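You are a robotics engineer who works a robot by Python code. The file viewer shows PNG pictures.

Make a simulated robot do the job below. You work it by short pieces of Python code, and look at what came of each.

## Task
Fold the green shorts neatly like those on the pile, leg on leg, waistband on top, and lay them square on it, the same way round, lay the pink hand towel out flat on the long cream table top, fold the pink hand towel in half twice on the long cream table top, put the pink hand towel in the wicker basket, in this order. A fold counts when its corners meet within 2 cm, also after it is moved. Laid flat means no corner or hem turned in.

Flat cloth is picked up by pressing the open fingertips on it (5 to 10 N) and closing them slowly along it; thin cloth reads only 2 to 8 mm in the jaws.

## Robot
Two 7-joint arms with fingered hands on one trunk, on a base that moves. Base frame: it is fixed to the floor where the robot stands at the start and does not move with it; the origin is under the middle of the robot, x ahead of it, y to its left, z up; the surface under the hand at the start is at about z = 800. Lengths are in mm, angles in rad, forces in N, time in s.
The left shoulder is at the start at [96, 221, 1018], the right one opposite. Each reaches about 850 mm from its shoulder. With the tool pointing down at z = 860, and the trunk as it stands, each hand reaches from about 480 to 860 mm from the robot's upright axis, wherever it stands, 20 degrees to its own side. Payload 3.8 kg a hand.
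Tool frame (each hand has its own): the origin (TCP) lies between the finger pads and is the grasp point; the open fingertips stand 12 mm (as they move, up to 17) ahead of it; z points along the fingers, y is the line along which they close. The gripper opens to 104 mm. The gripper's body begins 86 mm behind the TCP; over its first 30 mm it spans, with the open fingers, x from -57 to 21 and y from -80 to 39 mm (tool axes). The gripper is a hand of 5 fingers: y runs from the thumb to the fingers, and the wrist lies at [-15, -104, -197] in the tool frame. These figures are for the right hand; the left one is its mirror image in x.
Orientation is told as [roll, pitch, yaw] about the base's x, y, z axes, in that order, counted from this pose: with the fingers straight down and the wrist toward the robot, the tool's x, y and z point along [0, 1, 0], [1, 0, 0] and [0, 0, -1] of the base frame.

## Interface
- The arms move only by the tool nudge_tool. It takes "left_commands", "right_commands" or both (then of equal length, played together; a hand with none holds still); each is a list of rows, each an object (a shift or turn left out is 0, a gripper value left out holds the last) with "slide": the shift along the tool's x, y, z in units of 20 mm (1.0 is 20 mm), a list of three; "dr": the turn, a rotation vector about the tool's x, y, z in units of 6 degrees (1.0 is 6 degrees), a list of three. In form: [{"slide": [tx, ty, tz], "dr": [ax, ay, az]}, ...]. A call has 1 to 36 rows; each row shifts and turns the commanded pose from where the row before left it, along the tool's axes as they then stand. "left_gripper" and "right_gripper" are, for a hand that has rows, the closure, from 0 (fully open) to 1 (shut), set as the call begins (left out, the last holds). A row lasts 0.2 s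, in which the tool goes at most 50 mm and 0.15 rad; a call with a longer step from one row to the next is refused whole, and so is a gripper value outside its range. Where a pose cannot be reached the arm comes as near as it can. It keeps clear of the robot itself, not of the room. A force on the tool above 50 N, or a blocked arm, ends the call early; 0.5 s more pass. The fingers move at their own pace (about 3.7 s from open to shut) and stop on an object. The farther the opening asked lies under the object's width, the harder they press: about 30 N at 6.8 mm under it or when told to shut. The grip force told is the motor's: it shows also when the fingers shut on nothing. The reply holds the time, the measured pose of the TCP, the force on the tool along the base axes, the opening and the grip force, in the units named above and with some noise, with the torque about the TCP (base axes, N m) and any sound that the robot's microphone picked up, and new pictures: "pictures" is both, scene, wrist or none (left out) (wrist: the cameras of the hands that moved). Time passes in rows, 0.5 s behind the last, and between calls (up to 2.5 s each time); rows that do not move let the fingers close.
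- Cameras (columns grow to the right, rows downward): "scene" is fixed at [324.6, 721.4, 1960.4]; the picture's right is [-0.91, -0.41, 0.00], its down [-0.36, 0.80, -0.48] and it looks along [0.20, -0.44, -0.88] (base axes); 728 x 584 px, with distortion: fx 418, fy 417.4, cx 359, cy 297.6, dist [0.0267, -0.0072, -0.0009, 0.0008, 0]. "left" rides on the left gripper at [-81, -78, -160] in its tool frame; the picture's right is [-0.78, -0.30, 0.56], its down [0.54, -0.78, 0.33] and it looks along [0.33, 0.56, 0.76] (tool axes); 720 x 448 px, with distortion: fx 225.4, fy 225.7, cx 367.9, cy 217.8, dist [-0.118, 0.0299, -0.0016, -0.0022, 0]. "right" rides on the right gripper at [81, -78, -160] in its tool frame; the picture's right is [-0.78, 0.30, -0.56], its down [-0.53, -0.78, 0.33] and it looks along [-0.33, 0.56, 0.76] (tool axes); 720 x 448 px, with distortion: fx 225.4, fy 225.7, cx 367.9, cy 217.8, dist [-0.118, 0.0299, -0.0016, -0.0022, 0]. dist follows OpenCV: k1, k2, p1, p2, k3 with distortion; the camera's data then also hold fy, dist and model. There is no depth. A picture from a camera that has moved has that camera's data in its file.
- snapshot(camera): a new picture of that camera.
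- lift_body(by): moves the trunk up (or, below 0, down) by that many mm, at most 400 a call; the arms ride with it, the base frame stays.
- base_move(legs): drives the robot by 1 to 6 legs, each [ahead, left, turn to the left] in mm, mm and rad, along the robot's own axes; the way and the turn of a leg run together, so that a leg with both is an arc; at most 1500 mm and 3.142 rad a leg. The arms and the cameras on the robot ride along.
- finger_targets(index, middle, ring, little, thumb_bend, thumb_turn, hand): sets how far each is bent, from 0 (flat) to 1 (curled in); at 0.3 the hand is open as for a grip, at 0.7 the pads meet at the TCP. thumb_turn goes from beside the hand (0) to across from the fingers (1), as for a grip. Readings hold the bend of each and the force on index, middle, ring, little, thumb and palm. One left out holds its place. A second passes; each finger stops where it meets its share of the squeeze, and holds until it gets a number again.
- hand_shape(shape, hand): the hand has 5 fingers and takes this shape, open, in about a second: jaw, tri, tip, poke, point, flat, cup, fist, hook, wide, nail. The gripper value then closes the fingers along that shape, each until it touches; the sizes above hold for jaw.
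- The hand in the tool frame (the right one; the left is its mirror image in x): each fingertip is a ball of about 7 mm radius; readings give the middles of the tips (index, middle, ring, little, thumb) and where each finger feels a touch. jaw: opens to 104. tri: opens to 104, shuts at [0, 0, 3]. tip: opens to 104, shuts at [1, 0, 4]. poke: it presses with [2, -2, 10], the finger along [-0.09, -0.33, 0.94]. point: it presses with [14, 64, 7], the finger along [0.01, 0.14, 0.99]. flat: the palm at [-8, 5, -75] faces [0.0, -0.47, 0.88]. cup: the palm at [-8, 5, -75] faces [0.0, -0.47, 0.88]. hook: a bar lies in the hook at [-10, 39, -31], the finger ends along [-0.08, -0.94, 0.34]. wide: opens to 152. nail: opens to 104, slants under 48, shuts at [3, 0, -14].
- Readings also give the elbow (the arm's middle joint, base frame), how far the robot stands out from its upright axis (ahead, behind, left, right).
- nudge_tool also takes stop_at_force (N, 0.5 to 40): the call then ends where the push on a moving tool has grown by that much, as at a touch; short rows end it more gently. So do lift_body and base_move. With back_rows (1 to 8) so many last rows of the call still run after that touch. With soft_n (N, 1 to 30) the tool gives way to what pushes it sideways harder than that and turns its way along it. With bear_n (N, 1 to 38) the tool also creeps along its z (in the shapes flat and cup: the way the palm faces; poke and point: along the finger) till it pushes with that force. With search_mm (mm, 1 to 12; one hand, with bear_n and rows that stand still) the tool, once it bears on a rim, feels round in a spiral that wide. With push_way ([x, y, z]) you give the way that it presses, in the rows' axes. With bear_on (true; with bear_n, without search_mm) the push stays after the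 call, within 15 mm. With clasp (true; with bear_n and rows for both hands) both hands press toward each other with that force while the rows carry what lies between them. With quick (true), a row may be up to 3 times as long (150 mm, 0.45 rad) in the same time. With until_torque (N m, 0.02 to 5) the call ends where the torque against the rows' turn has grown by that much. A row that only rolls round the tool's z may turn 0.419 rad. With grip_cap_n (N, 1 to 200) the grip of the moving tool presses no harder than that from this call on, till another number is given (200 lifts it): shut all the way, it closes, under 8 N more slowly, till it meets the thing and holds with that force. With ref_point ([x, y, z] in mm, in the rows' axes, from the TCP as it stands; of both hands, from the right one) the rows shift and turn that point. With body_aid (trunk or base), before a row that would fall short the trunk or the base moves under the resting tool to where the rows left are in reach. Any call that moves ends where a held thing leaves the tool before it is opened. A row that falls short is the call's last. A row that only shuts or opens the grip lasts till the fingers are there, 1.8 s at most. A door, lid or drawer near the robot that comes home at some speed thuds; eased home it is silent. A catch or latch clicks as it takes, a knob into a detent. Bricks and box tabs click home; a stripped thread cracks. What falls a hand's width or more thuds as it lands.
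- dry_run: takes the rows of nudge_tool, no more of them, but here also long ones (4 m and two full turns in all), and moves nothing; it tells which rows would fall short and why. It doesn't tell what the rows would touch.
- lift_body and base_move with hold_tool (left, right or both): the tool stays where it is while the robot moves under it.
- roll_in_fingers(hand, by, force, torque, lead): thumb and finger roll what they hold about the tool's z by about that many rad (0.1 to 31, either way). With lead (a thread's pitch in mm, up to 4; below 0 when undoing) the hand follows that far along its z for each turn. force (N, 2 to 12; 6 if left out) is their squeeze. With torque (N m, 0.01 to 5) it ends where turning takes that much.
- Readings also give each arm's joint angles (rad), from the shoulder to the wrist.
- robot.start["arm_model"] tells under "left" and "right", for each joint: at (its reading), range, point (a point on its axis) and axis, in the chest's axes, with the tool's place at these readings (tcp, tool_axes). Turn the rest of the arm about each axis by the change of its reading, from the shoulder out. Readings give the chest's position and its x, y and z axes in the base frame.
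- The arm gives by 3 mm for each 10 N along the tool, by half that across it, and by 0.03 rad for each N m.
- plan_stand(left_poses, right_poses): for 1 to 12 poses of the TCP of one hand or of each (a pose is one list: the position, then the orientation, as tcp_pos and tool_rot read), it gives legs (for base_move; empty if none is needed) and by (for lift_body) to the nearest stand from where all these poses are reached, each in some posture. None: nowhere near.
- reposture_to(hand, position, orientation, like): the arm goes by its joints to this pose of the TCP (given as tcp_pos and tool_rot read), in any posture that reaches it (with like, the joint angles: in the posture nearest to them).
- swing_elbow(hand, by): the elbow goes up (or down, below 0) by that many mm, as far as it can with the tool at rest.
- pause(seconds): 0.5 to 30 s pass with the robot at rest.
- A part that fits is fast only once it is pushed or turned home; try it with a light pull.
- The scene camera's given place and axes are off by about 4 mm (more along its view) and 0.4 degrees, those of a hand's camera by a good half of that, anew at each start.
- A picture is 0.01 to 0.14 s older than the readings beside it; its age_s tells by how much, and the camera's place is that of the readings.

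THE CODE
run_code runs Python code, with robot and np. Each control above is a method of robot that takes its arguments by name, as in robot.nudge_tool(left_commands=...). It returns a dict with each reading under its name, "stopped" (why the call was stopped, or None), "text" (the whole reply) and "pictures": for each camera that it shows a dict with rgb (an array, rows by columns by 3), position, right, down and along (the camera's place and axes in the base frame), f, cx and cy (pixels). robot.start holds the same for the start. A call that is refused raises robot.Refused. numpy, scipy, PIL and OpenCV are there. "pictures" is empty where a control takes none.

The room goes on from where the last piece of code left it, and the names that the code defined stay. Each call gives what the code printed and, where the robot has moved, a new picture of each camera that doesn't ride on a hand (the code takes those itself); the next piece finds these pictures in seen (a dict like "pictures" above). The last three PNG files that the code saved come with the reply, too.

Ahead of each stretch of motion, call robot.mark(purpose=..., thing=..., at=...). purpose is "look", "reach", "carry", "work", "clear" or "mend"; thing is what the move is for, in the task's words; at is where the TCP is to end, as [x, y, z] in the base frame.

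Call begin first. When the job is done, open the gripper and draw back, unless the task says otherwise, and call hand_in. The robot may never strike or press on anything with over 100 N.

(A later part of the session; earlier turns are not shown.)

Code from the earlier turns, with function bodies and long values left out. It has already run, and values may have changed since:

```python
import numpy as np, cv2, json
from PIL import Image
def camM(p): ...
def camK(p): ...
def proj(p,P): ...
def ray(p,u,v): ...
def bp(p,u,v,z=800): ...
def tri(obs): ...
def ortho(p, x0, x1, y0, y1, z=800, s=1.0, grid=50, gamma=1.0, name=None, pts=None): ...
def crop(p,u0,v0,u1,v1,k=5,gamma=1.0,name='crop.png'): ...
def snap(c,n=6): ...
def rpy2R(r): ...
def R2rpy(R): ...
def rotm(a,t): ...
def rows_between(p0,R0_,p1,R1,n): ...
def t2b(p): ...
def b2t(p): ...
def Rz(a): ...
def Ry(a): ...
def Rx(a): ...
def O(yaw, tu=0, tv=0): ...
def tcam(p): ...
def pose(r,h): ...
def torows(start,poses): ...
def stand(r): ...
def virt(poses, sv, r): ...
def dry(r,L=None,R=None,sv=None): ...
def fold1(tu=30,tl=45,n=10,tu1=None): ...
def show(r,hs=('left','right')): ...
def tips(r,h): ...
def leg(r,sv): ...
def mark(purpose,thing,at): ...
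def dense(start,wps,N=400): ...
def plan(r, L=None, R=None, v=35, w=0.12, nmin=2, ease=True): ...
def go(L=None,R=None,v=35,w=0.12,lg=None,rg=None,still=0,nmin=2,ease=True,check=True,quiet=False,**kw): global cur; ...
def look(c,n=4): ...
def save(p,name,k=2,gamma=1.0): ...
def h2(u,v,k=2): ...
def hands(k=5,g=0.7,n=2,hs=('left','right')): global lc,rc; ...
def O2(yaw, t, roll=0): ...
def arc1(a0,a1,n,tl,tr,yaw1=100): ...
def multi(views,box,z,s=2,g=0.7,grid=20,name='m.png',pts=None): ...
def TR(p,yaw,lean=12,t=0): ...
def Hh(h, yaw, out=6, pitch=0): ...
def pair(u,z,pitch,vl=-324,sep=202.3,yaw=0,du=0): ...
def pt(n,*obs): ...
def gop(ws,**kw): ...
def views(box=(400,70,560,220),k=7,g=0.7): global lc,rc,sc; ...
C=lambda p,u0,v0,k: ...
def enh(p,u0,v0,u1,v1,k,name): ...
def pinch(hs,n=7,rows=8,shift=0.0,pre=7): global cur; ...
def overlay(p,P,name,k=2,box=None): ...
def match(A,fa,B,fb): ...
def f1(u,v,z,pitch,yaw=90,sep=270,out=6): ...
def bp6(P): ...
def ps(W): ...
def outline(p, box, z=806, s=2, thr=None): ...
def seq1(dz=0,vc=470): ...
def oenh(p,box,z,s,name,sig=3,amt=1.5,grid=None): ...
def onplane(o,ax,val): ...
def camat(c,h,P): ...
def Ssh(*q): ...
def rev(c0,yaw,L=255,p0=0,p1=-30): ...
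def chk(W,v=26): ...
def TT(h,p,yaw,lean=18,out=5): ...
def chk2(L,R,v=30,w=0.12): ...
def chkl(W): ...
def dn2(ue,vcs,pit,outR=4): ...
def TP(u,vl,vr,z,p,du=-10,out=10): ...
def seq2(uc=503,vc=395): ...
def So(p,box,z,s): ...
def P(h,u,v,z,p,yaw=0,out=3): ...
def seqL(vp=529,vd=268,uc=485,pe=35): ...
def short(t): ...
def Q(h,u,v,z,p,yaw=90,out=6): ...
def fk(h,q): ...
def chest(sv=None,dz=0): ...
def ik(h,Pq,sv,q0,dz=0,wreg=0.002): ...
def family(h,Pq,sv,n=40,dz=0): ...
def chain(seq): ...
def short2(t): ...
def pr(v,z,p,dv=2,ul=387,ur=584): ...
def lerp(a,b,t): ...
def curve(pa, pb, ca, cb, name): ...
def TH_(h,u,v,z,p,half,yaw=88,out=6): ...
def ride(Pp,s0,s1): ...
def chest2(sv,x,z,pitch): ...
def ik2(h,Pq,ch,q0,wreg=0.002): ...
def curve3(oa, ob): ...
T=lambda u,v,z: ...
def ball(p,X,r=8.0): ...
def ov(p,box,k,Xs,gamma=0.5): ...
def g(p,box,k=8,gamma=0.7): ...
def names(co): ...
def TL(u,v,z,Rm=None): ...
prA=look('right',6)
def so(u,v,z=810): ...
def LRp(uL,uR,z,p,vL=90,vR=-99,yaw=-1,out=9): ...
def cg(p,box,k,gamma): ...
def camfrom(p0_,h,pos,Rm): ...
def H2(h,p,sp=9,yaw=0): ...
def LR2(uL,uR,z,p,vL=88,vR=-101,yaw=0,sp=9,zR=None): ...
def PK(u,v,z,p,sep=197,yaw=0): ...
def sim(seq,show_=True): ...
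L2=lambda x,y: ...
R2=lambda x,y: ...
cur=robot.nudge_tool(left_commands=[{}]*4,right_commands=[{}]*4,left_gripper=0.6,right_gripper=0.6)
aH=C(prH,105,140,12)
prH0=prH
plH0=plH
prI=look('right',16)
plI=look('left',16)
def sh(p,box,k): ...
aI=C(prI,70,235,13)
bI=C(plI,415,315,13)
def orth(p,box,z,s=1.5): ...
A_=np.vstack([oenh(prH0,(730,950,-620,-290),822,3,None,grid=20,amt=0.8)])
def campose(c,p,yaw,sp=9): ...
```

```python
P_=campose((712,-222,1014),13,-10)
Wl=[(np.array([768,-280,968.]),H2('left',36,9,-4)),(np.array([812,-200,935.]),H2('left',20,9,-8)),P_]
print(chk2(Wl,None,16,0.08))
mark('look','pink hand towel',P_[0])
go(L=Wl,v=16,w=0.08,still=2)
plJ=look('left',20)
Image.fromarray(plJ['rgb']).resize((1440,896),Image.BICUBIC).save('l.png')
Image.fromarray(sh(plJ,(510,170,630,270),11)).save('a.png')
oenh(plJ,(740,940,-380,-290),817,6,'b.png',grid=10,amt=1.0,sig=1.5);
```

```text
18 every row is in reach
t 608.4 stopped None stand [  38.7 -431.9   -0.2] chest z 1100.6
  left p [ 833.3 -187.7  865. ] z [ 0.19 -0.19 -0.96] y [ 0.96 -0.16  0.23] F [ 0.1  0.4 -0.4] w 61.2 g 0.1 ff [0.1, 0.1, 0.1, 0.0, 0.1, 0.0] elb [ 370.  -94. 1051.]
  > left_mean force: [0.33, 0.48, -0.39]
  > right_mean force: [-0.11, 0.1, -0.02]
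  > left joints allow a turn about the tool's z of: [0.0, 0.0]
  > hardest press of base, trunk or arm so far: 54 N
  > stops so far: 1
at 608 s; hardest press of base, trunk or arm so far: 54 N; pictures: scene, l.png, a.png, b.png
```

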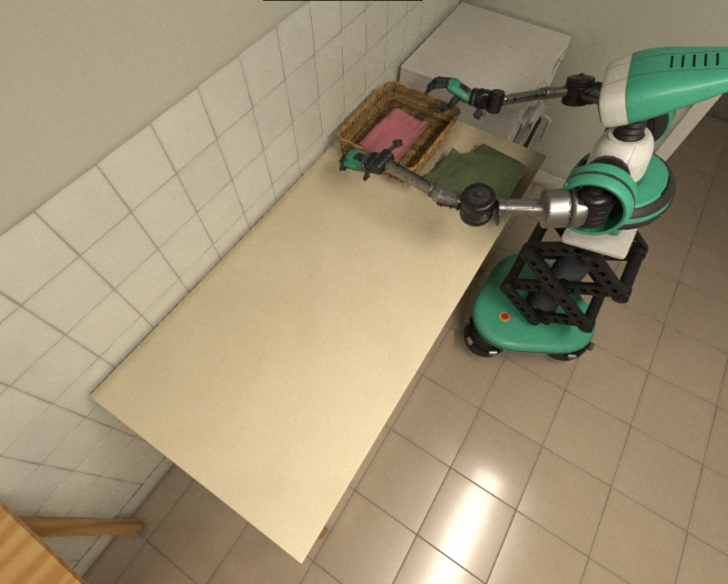

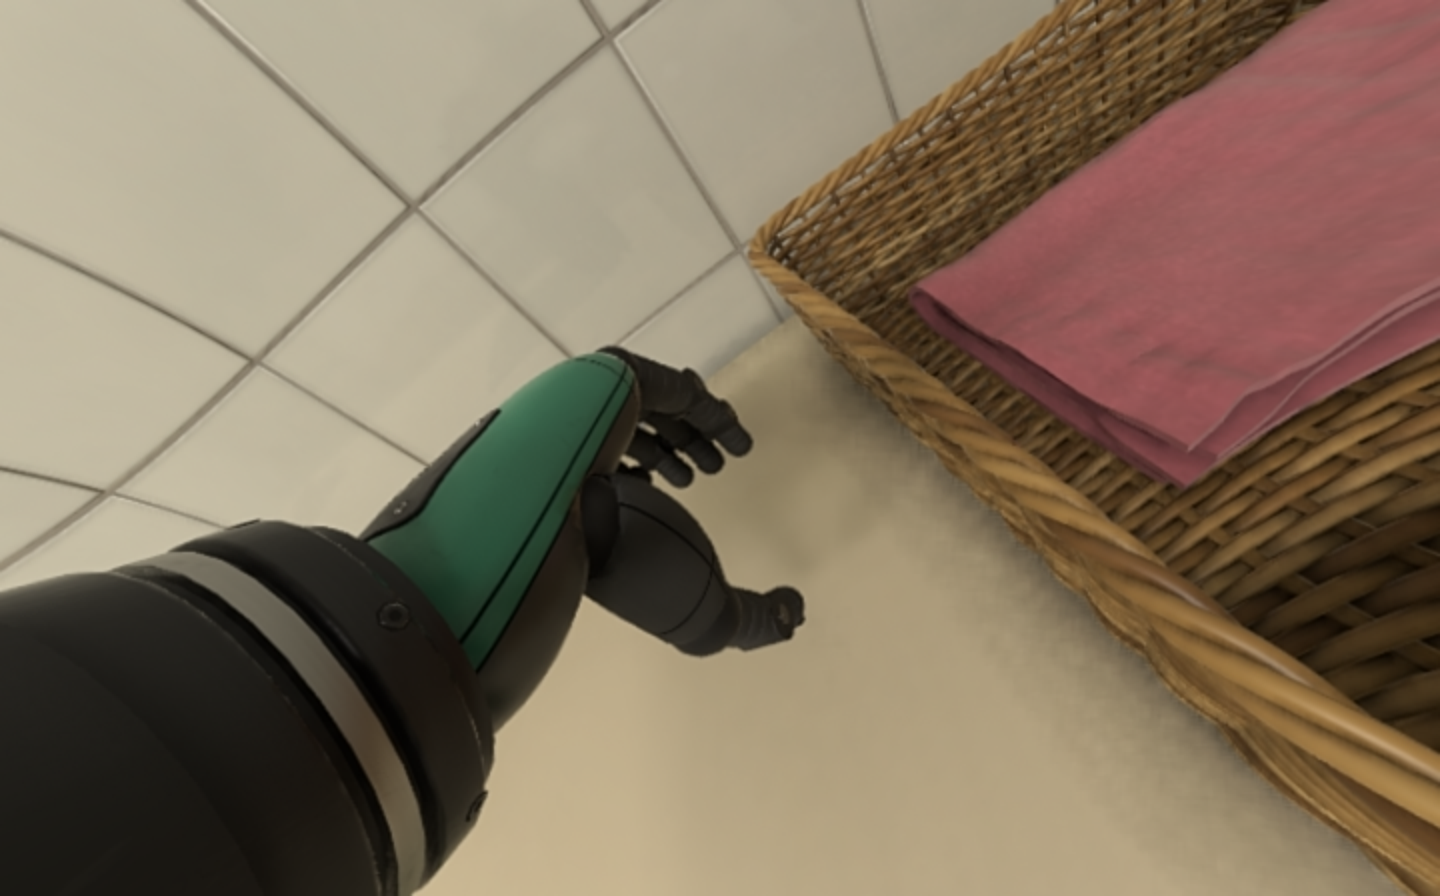

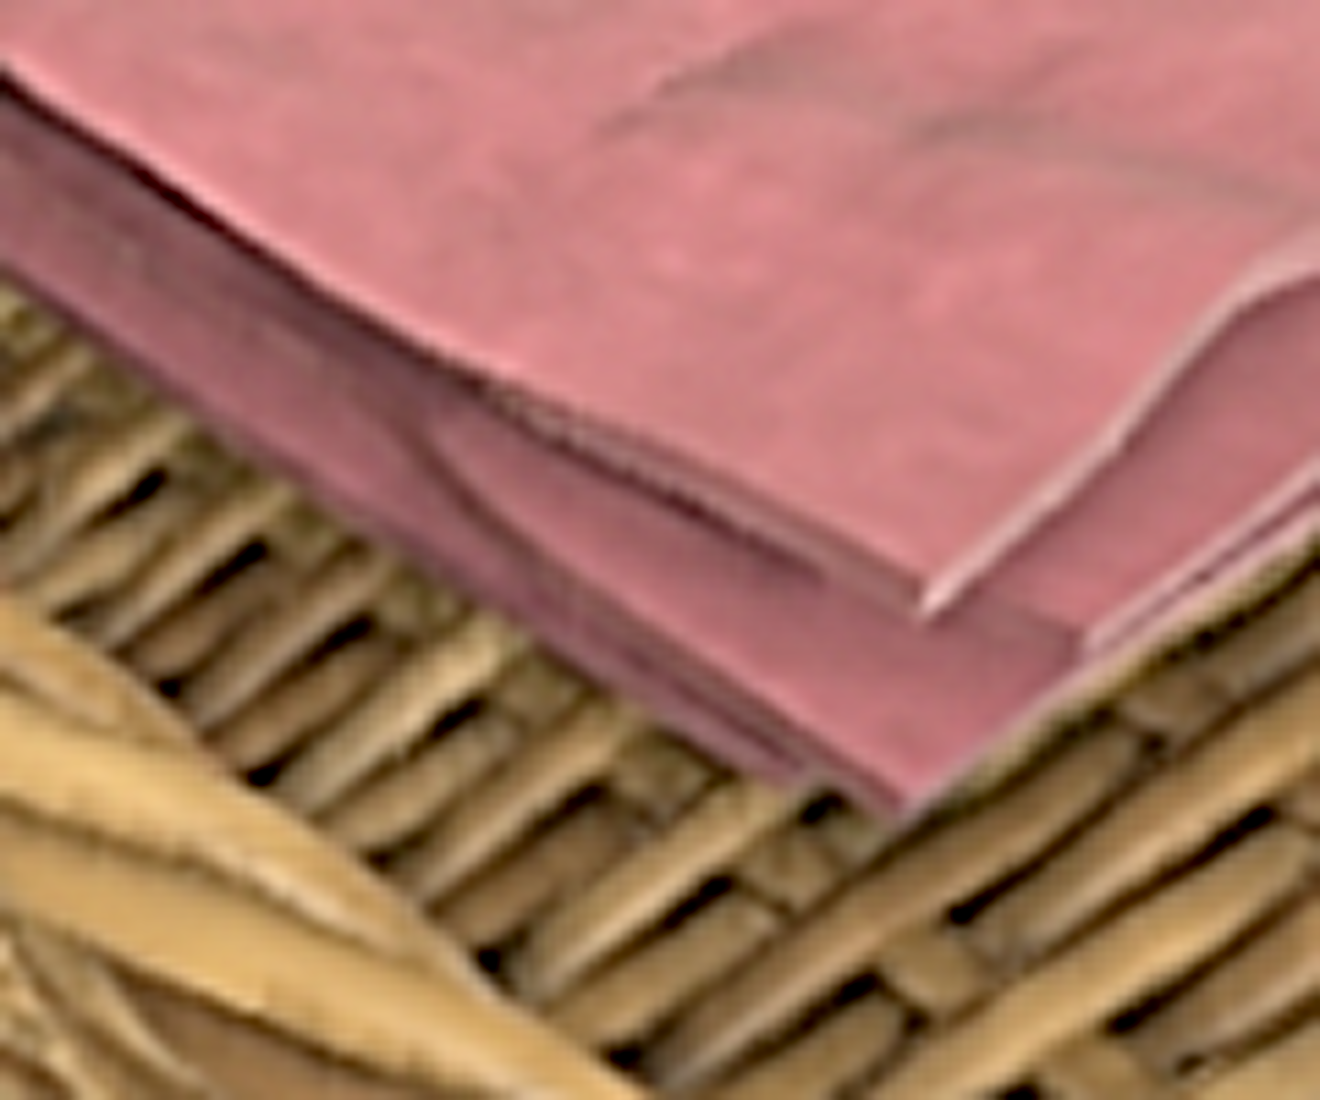

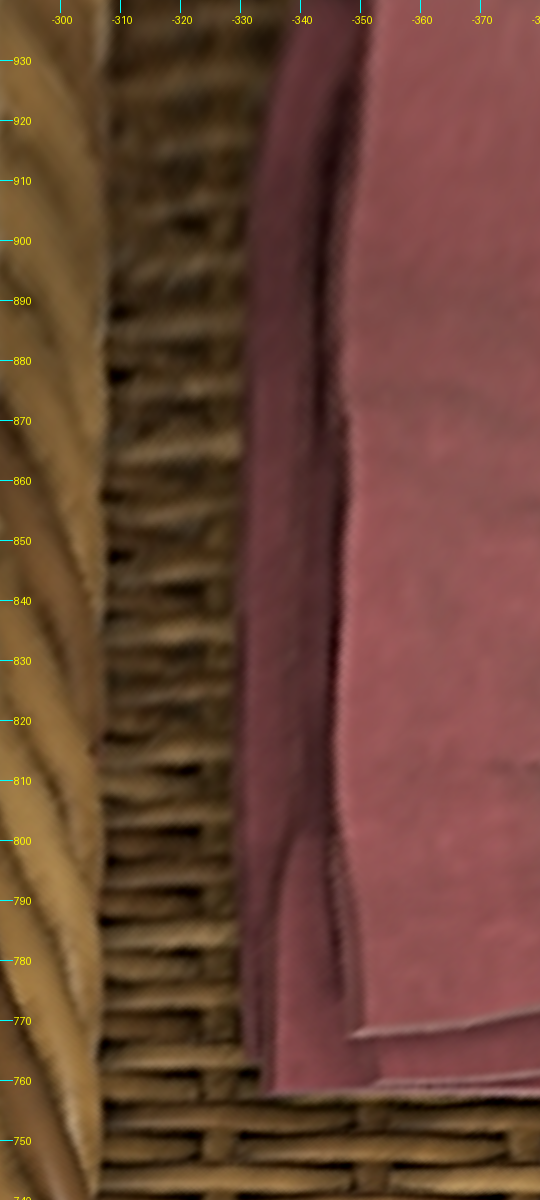

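```python
aJ=C(plJ,510,170,11)
K={n:onplane(aJ(*o),2,z) for n,o,z in (('A',(790,782),812),('B',(905,810),818.5),('C',(1085,648),826),('D',(925,605),833))}
print(K)
print({m+n:round(float(np.linalg.norm((K[m]-K[n])[:2])),1) for m in K for n in K if m<n})
print('fold ends',onplane(C(prI,250,315,11)(795,575),2,820),onplane(C(prI,250,315,11)(885,435),2,838))
Wl=[(np.array([815,-185,935.]),H2('left',18,9,-7)),(np.array([740,-200,1010.]),H2('left',28,9,-3)),(np.array([620,-225,1070.]),H2('left',35,9,0))]
Wr=[(np.array([730,-555,985.]),H2('right',46,9,0)),(np.array([690,-585,1030.]),H2('right',40,9,0)),(np.array([620,-620,1070.]),H2('right',35,9,0))]
print(chk2(Wl,Wr,20,0.08))
q0={h:np.array(cur[h+'_joint angles']) for h in('left','right')}
for x_ in sim([((l_,r_2),stand(cur),1100) for l_,r_2 in zip(Wl,Wr)]): print(x_)
```

```text
{'A': array([ 765. , -334.6,  812. ]), 'B': array([ 757.5, -333.9,  818.5]), 'C': array([ 757.3, -346.3,  826. ]), 'D': array([ 763.1, -338.6,  833. ])}
{'AB': 7.5, 'AC': 14.0, 'AD': 4.4, 'BC': 12.4, 'BD': 7.3, 'CD': 9.6}
fold ends [ 755.6 -578.6  820. ] [ 757.6 -579.3  838. ]
18 every row is in reach
[np.float64(0.0), np.float64(1.11), array([ 345.,  -34., 1072.]), np.float64(0.0), np.float64(1.88), array([ 308., -850., 1001.])]
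[np.float64(0.0), np.float64(1.7), array([ 284.,   26., 1077.]), np.float64(0.0), np.float64(2.03), array([ 286., -882., 1037.])]
[np.float64(0.0), np.float64(2.25), array([ 215.,   64., 1091.]), np.float64(0.0), np.float64(2.25), array([ 236., -917., 1069.])]
at 608 s; hardest press of base, trunk or arm so far: 54 N; pictures: scene
```

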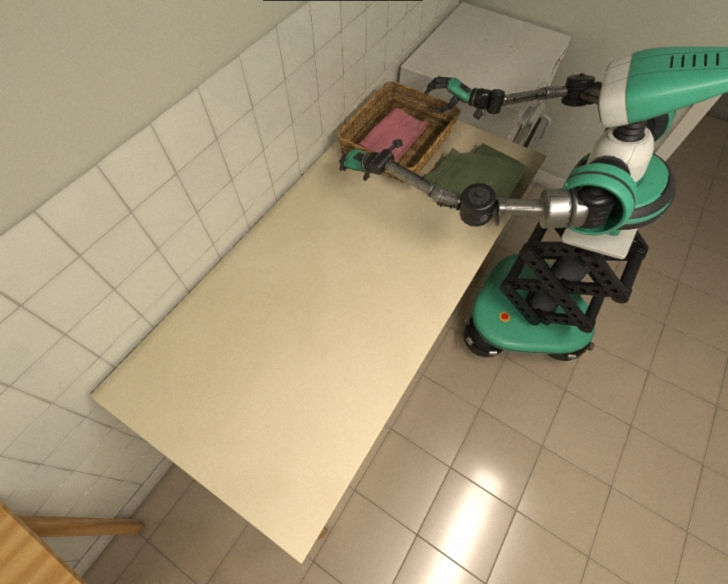

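```python
Wl[-1]=(np.array([640,-220,1070.]),H2('left',30,9,0)); Wr[-1]=(np.array([640,-615,1070.]),H2('right',30,9,0))
print(chk2(Wl,Wr,20,0.08))
mark('clear','pink hand towel',Wl[-1][0])
go(L=Wl,R=Wr,v=20,w=0.08,lg=0.0,rg=0.0,still=4)
psn=look('scene',10); plK=look('left',4); prK=look('right',4)
st=tcam(robot.start['pictures']['scene'])
Image.fromarray(np.hstack([oenh(st,(270,1020,-720,-200),850,1.3,None,grid=50,amt=0.5),oenh(psn,(270,1020,-720,-200),850,1.3,None,grid=50,amt=0.5)])).save('s.png')
Image.fromarray(plK['rgb']).resize((1440,896),Image.BICUBIC).save('l.png'); Image.fromarray(prK['rgb']).resize((1440,896),Image.BICUBIC).save('r.png')
```

```text
17 every row is in reach
t 612.7 stopped None stand [  38.7 -431.9   -0.2] chest z 1100.4
  left p [ 640.1 -219.  1071. ] z [ 0.49 -0.16 -0.86] y [ 0.87 -0.01  0.5 ] F [ 0.3  0.9 -0.2] w 97.9 g 0.1 ff [0.0, 0.0, 0.1, 0.1, 0.0, 0.0] elb [ 226.   55. 1112.]
  right p [ 640.1 -614.4 1069.7] z [ 0.49  0.16 -0.86] y [0.87 0.   0.5 ] F [-0.2  0.1 -0.3] w 97.9 g 0.0 ff [0.1, 0.1, 0.1, 0.0, 0.1, 0.0] elb [ 260. -902. 1072.]
  > left_mean force: [0.15, 0.83, -0.38]
  > right_mean force: [-0.22, 0.08, -0.14]
  > left joints allow a turn about the tool's z of: [3.491, -2.269]
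  > right joints allow a turn about the tool's z of: [2.094, -3.665]
  > hardest press of base, trunk or arm so far: 54 N
  > stops so far: 1
at 620 s; hardest press of base, trunk or arm so far: 54 N; pictures: scene, s.png, l.png, r.png
```

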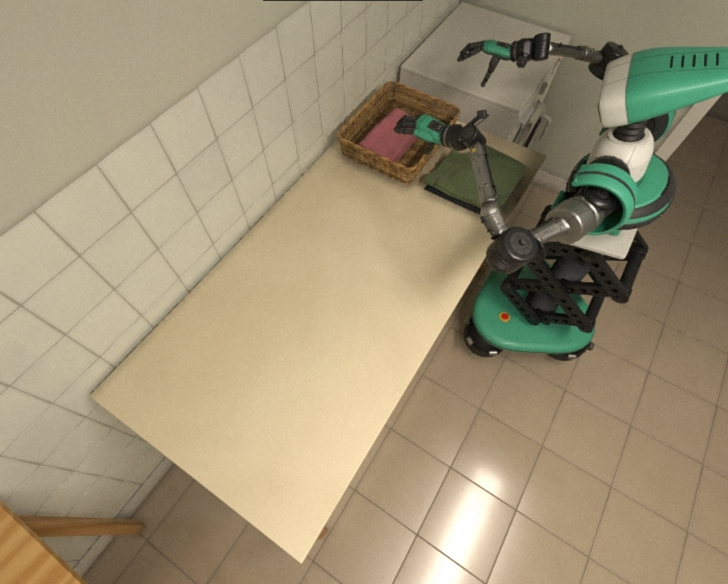

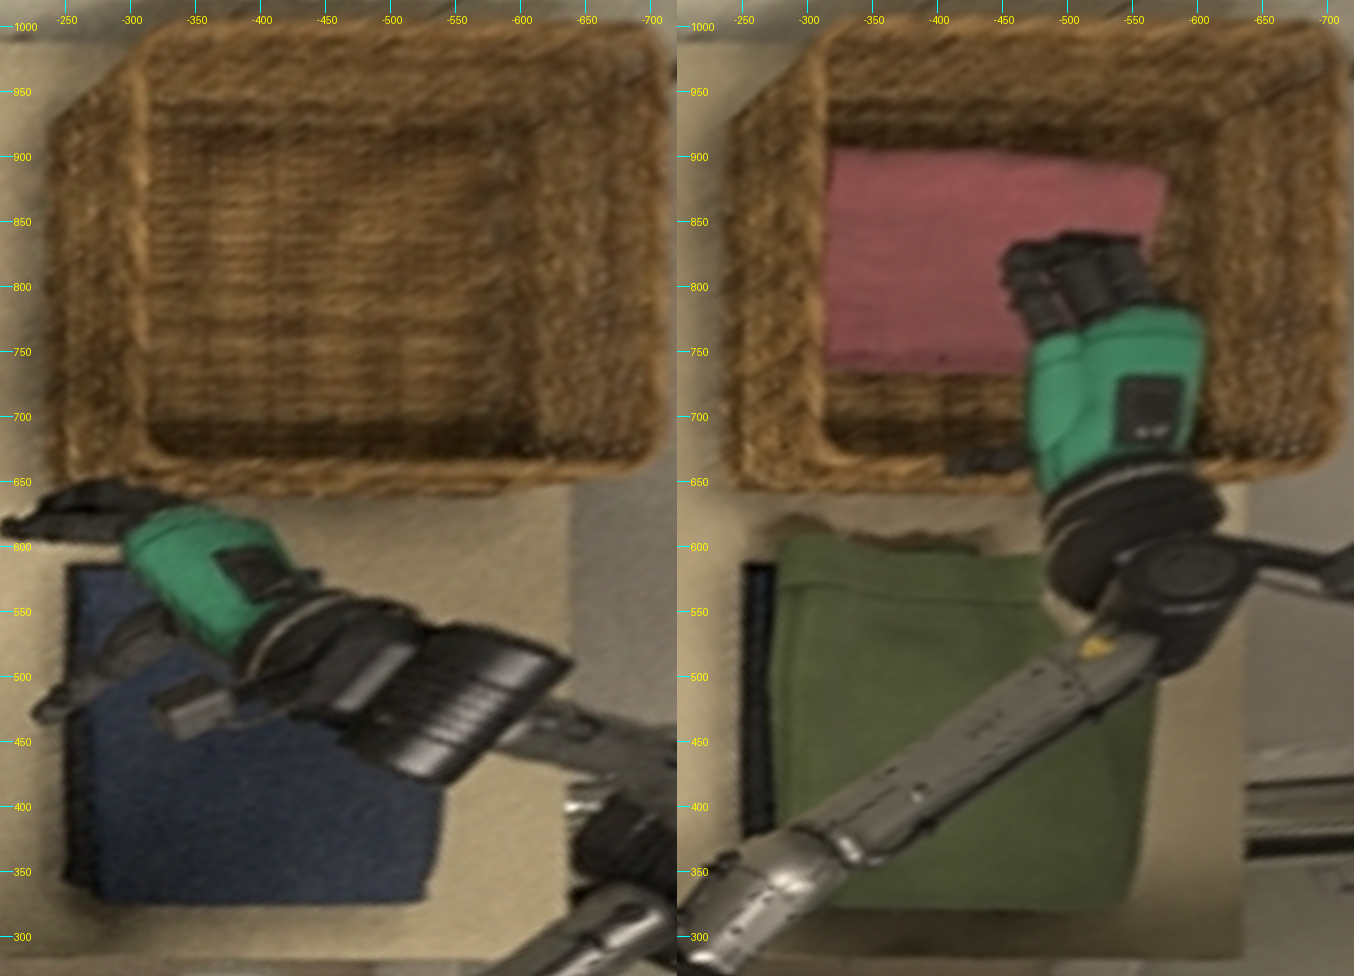

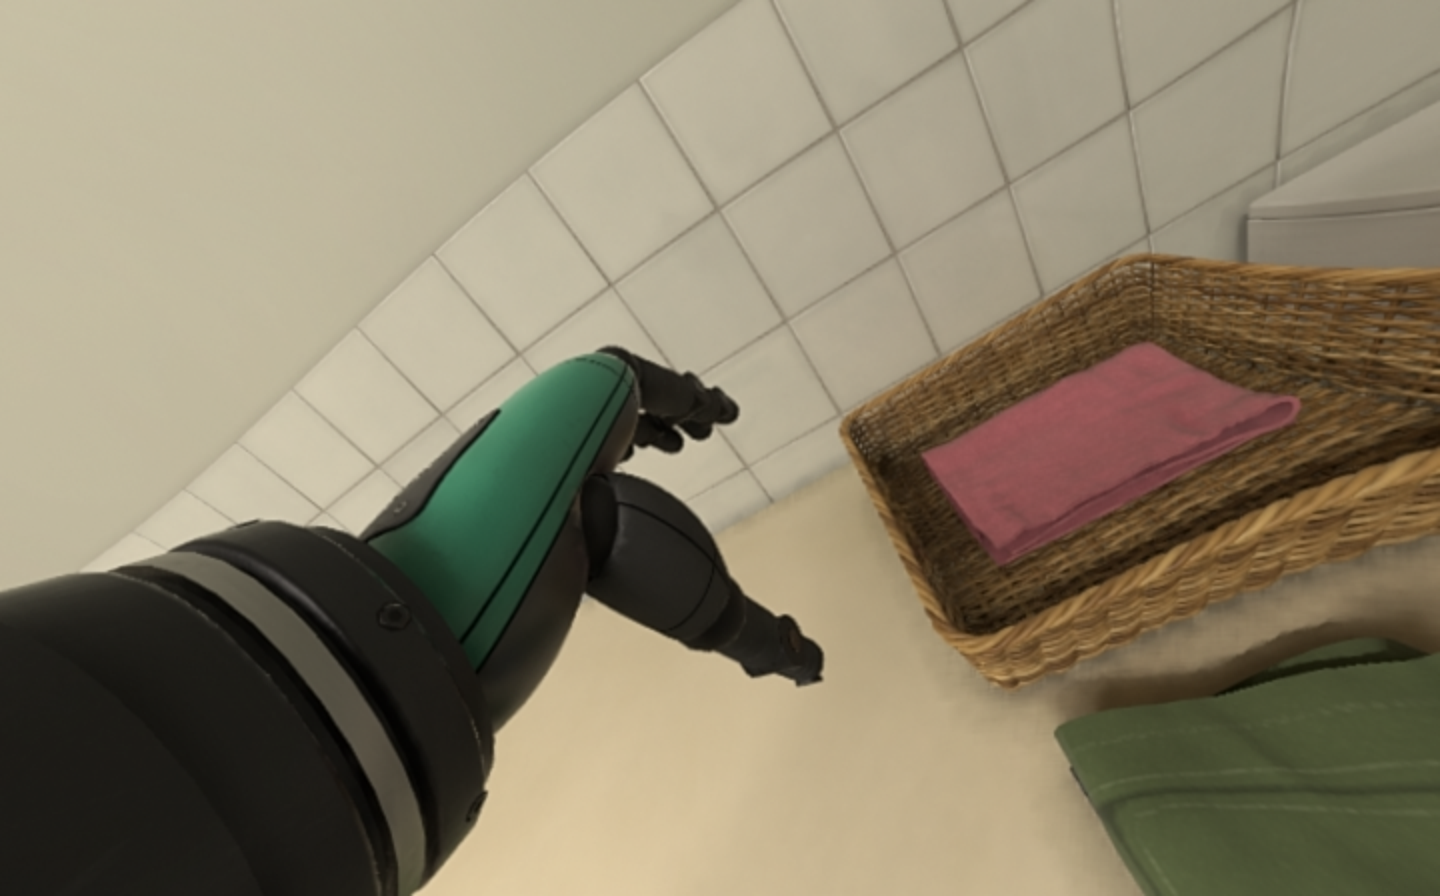

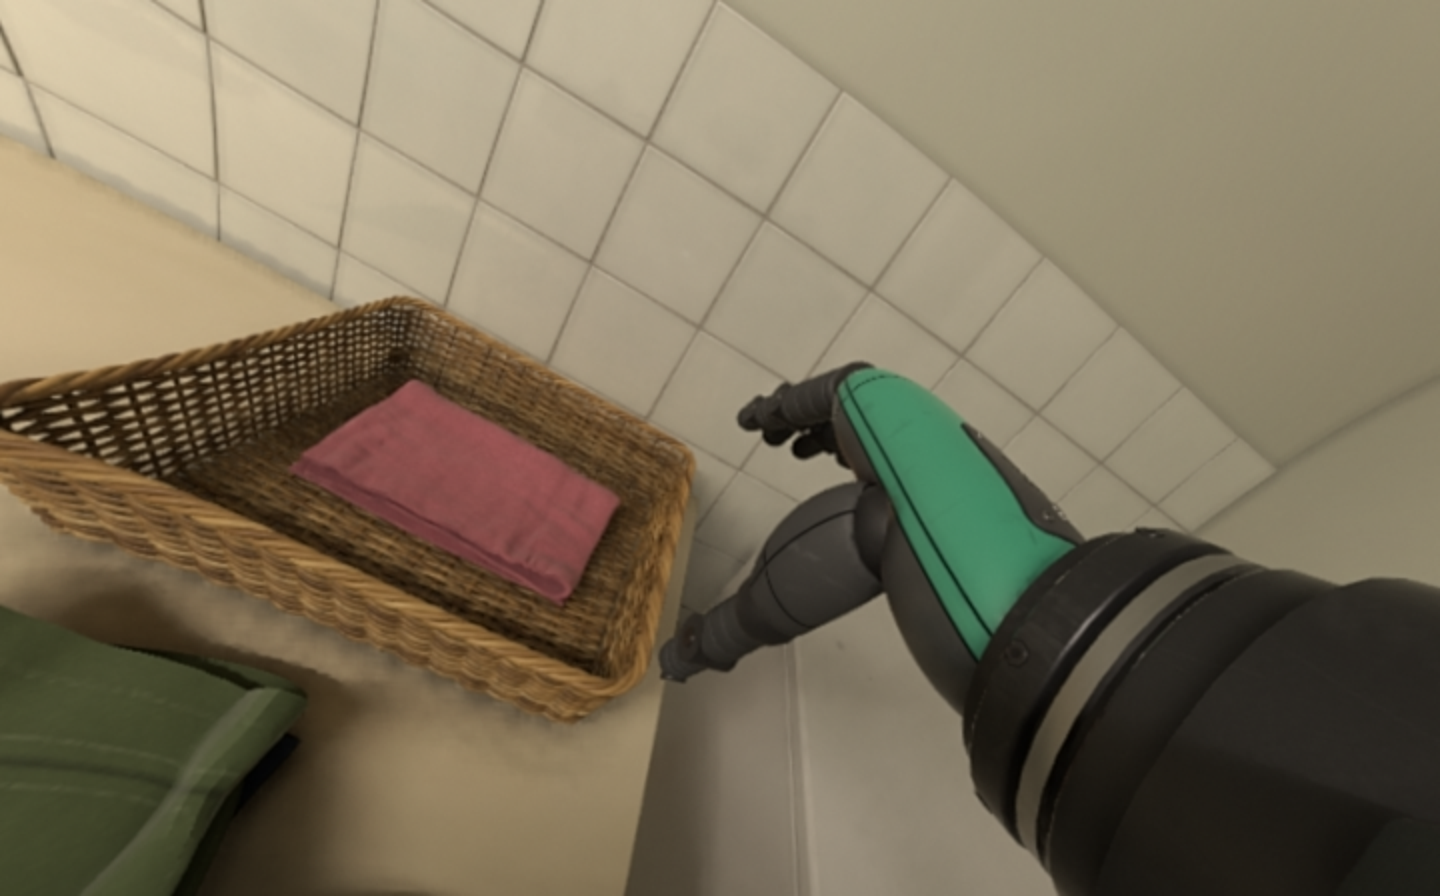

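```python
from PIL import Image
r = robot.snapshot(camera="scene")
p = r["pictures"]["scene"]
im = Image.fromarray(np.asarray(p["rgb"]).astype(np.uint8))
im.resize((im.width*2, im.height*2), Image.LANCZOS).save("final_scene.png")
print(r["text"][:1500])
```

```text
taken
at 622 s; hardest press of base, trunk or arm so far: 54 N; pictures: final_scene.png
```

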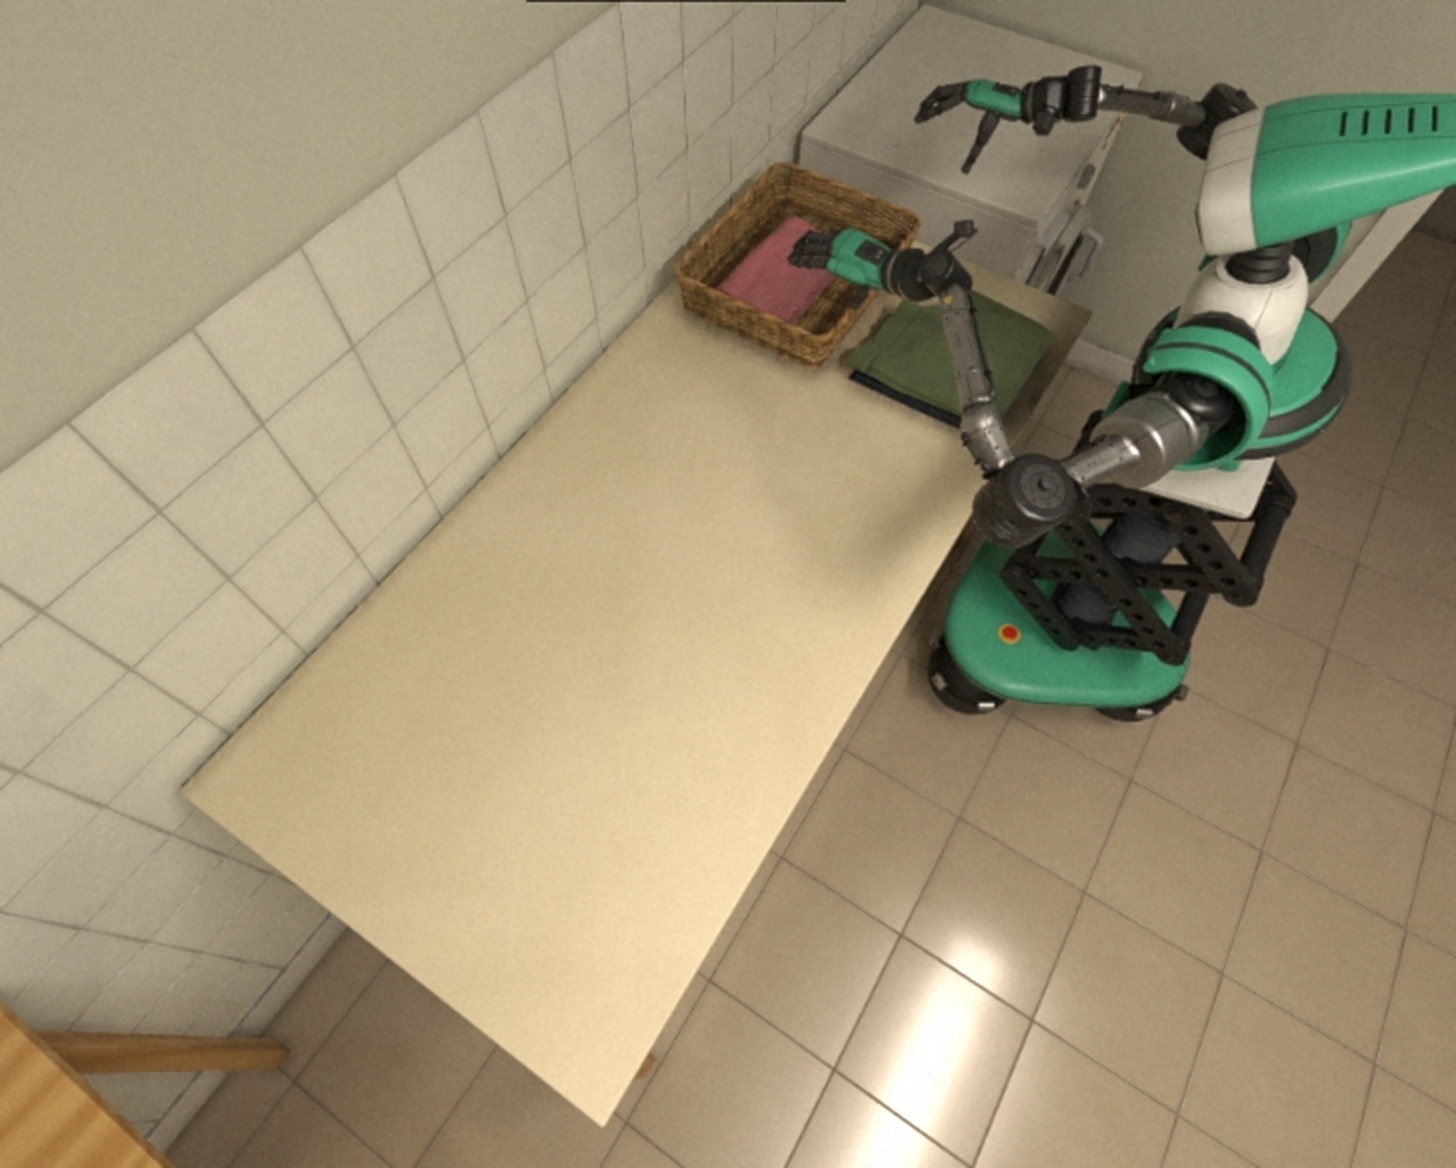

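Request:
hand_in()

```text
Handed in.
```

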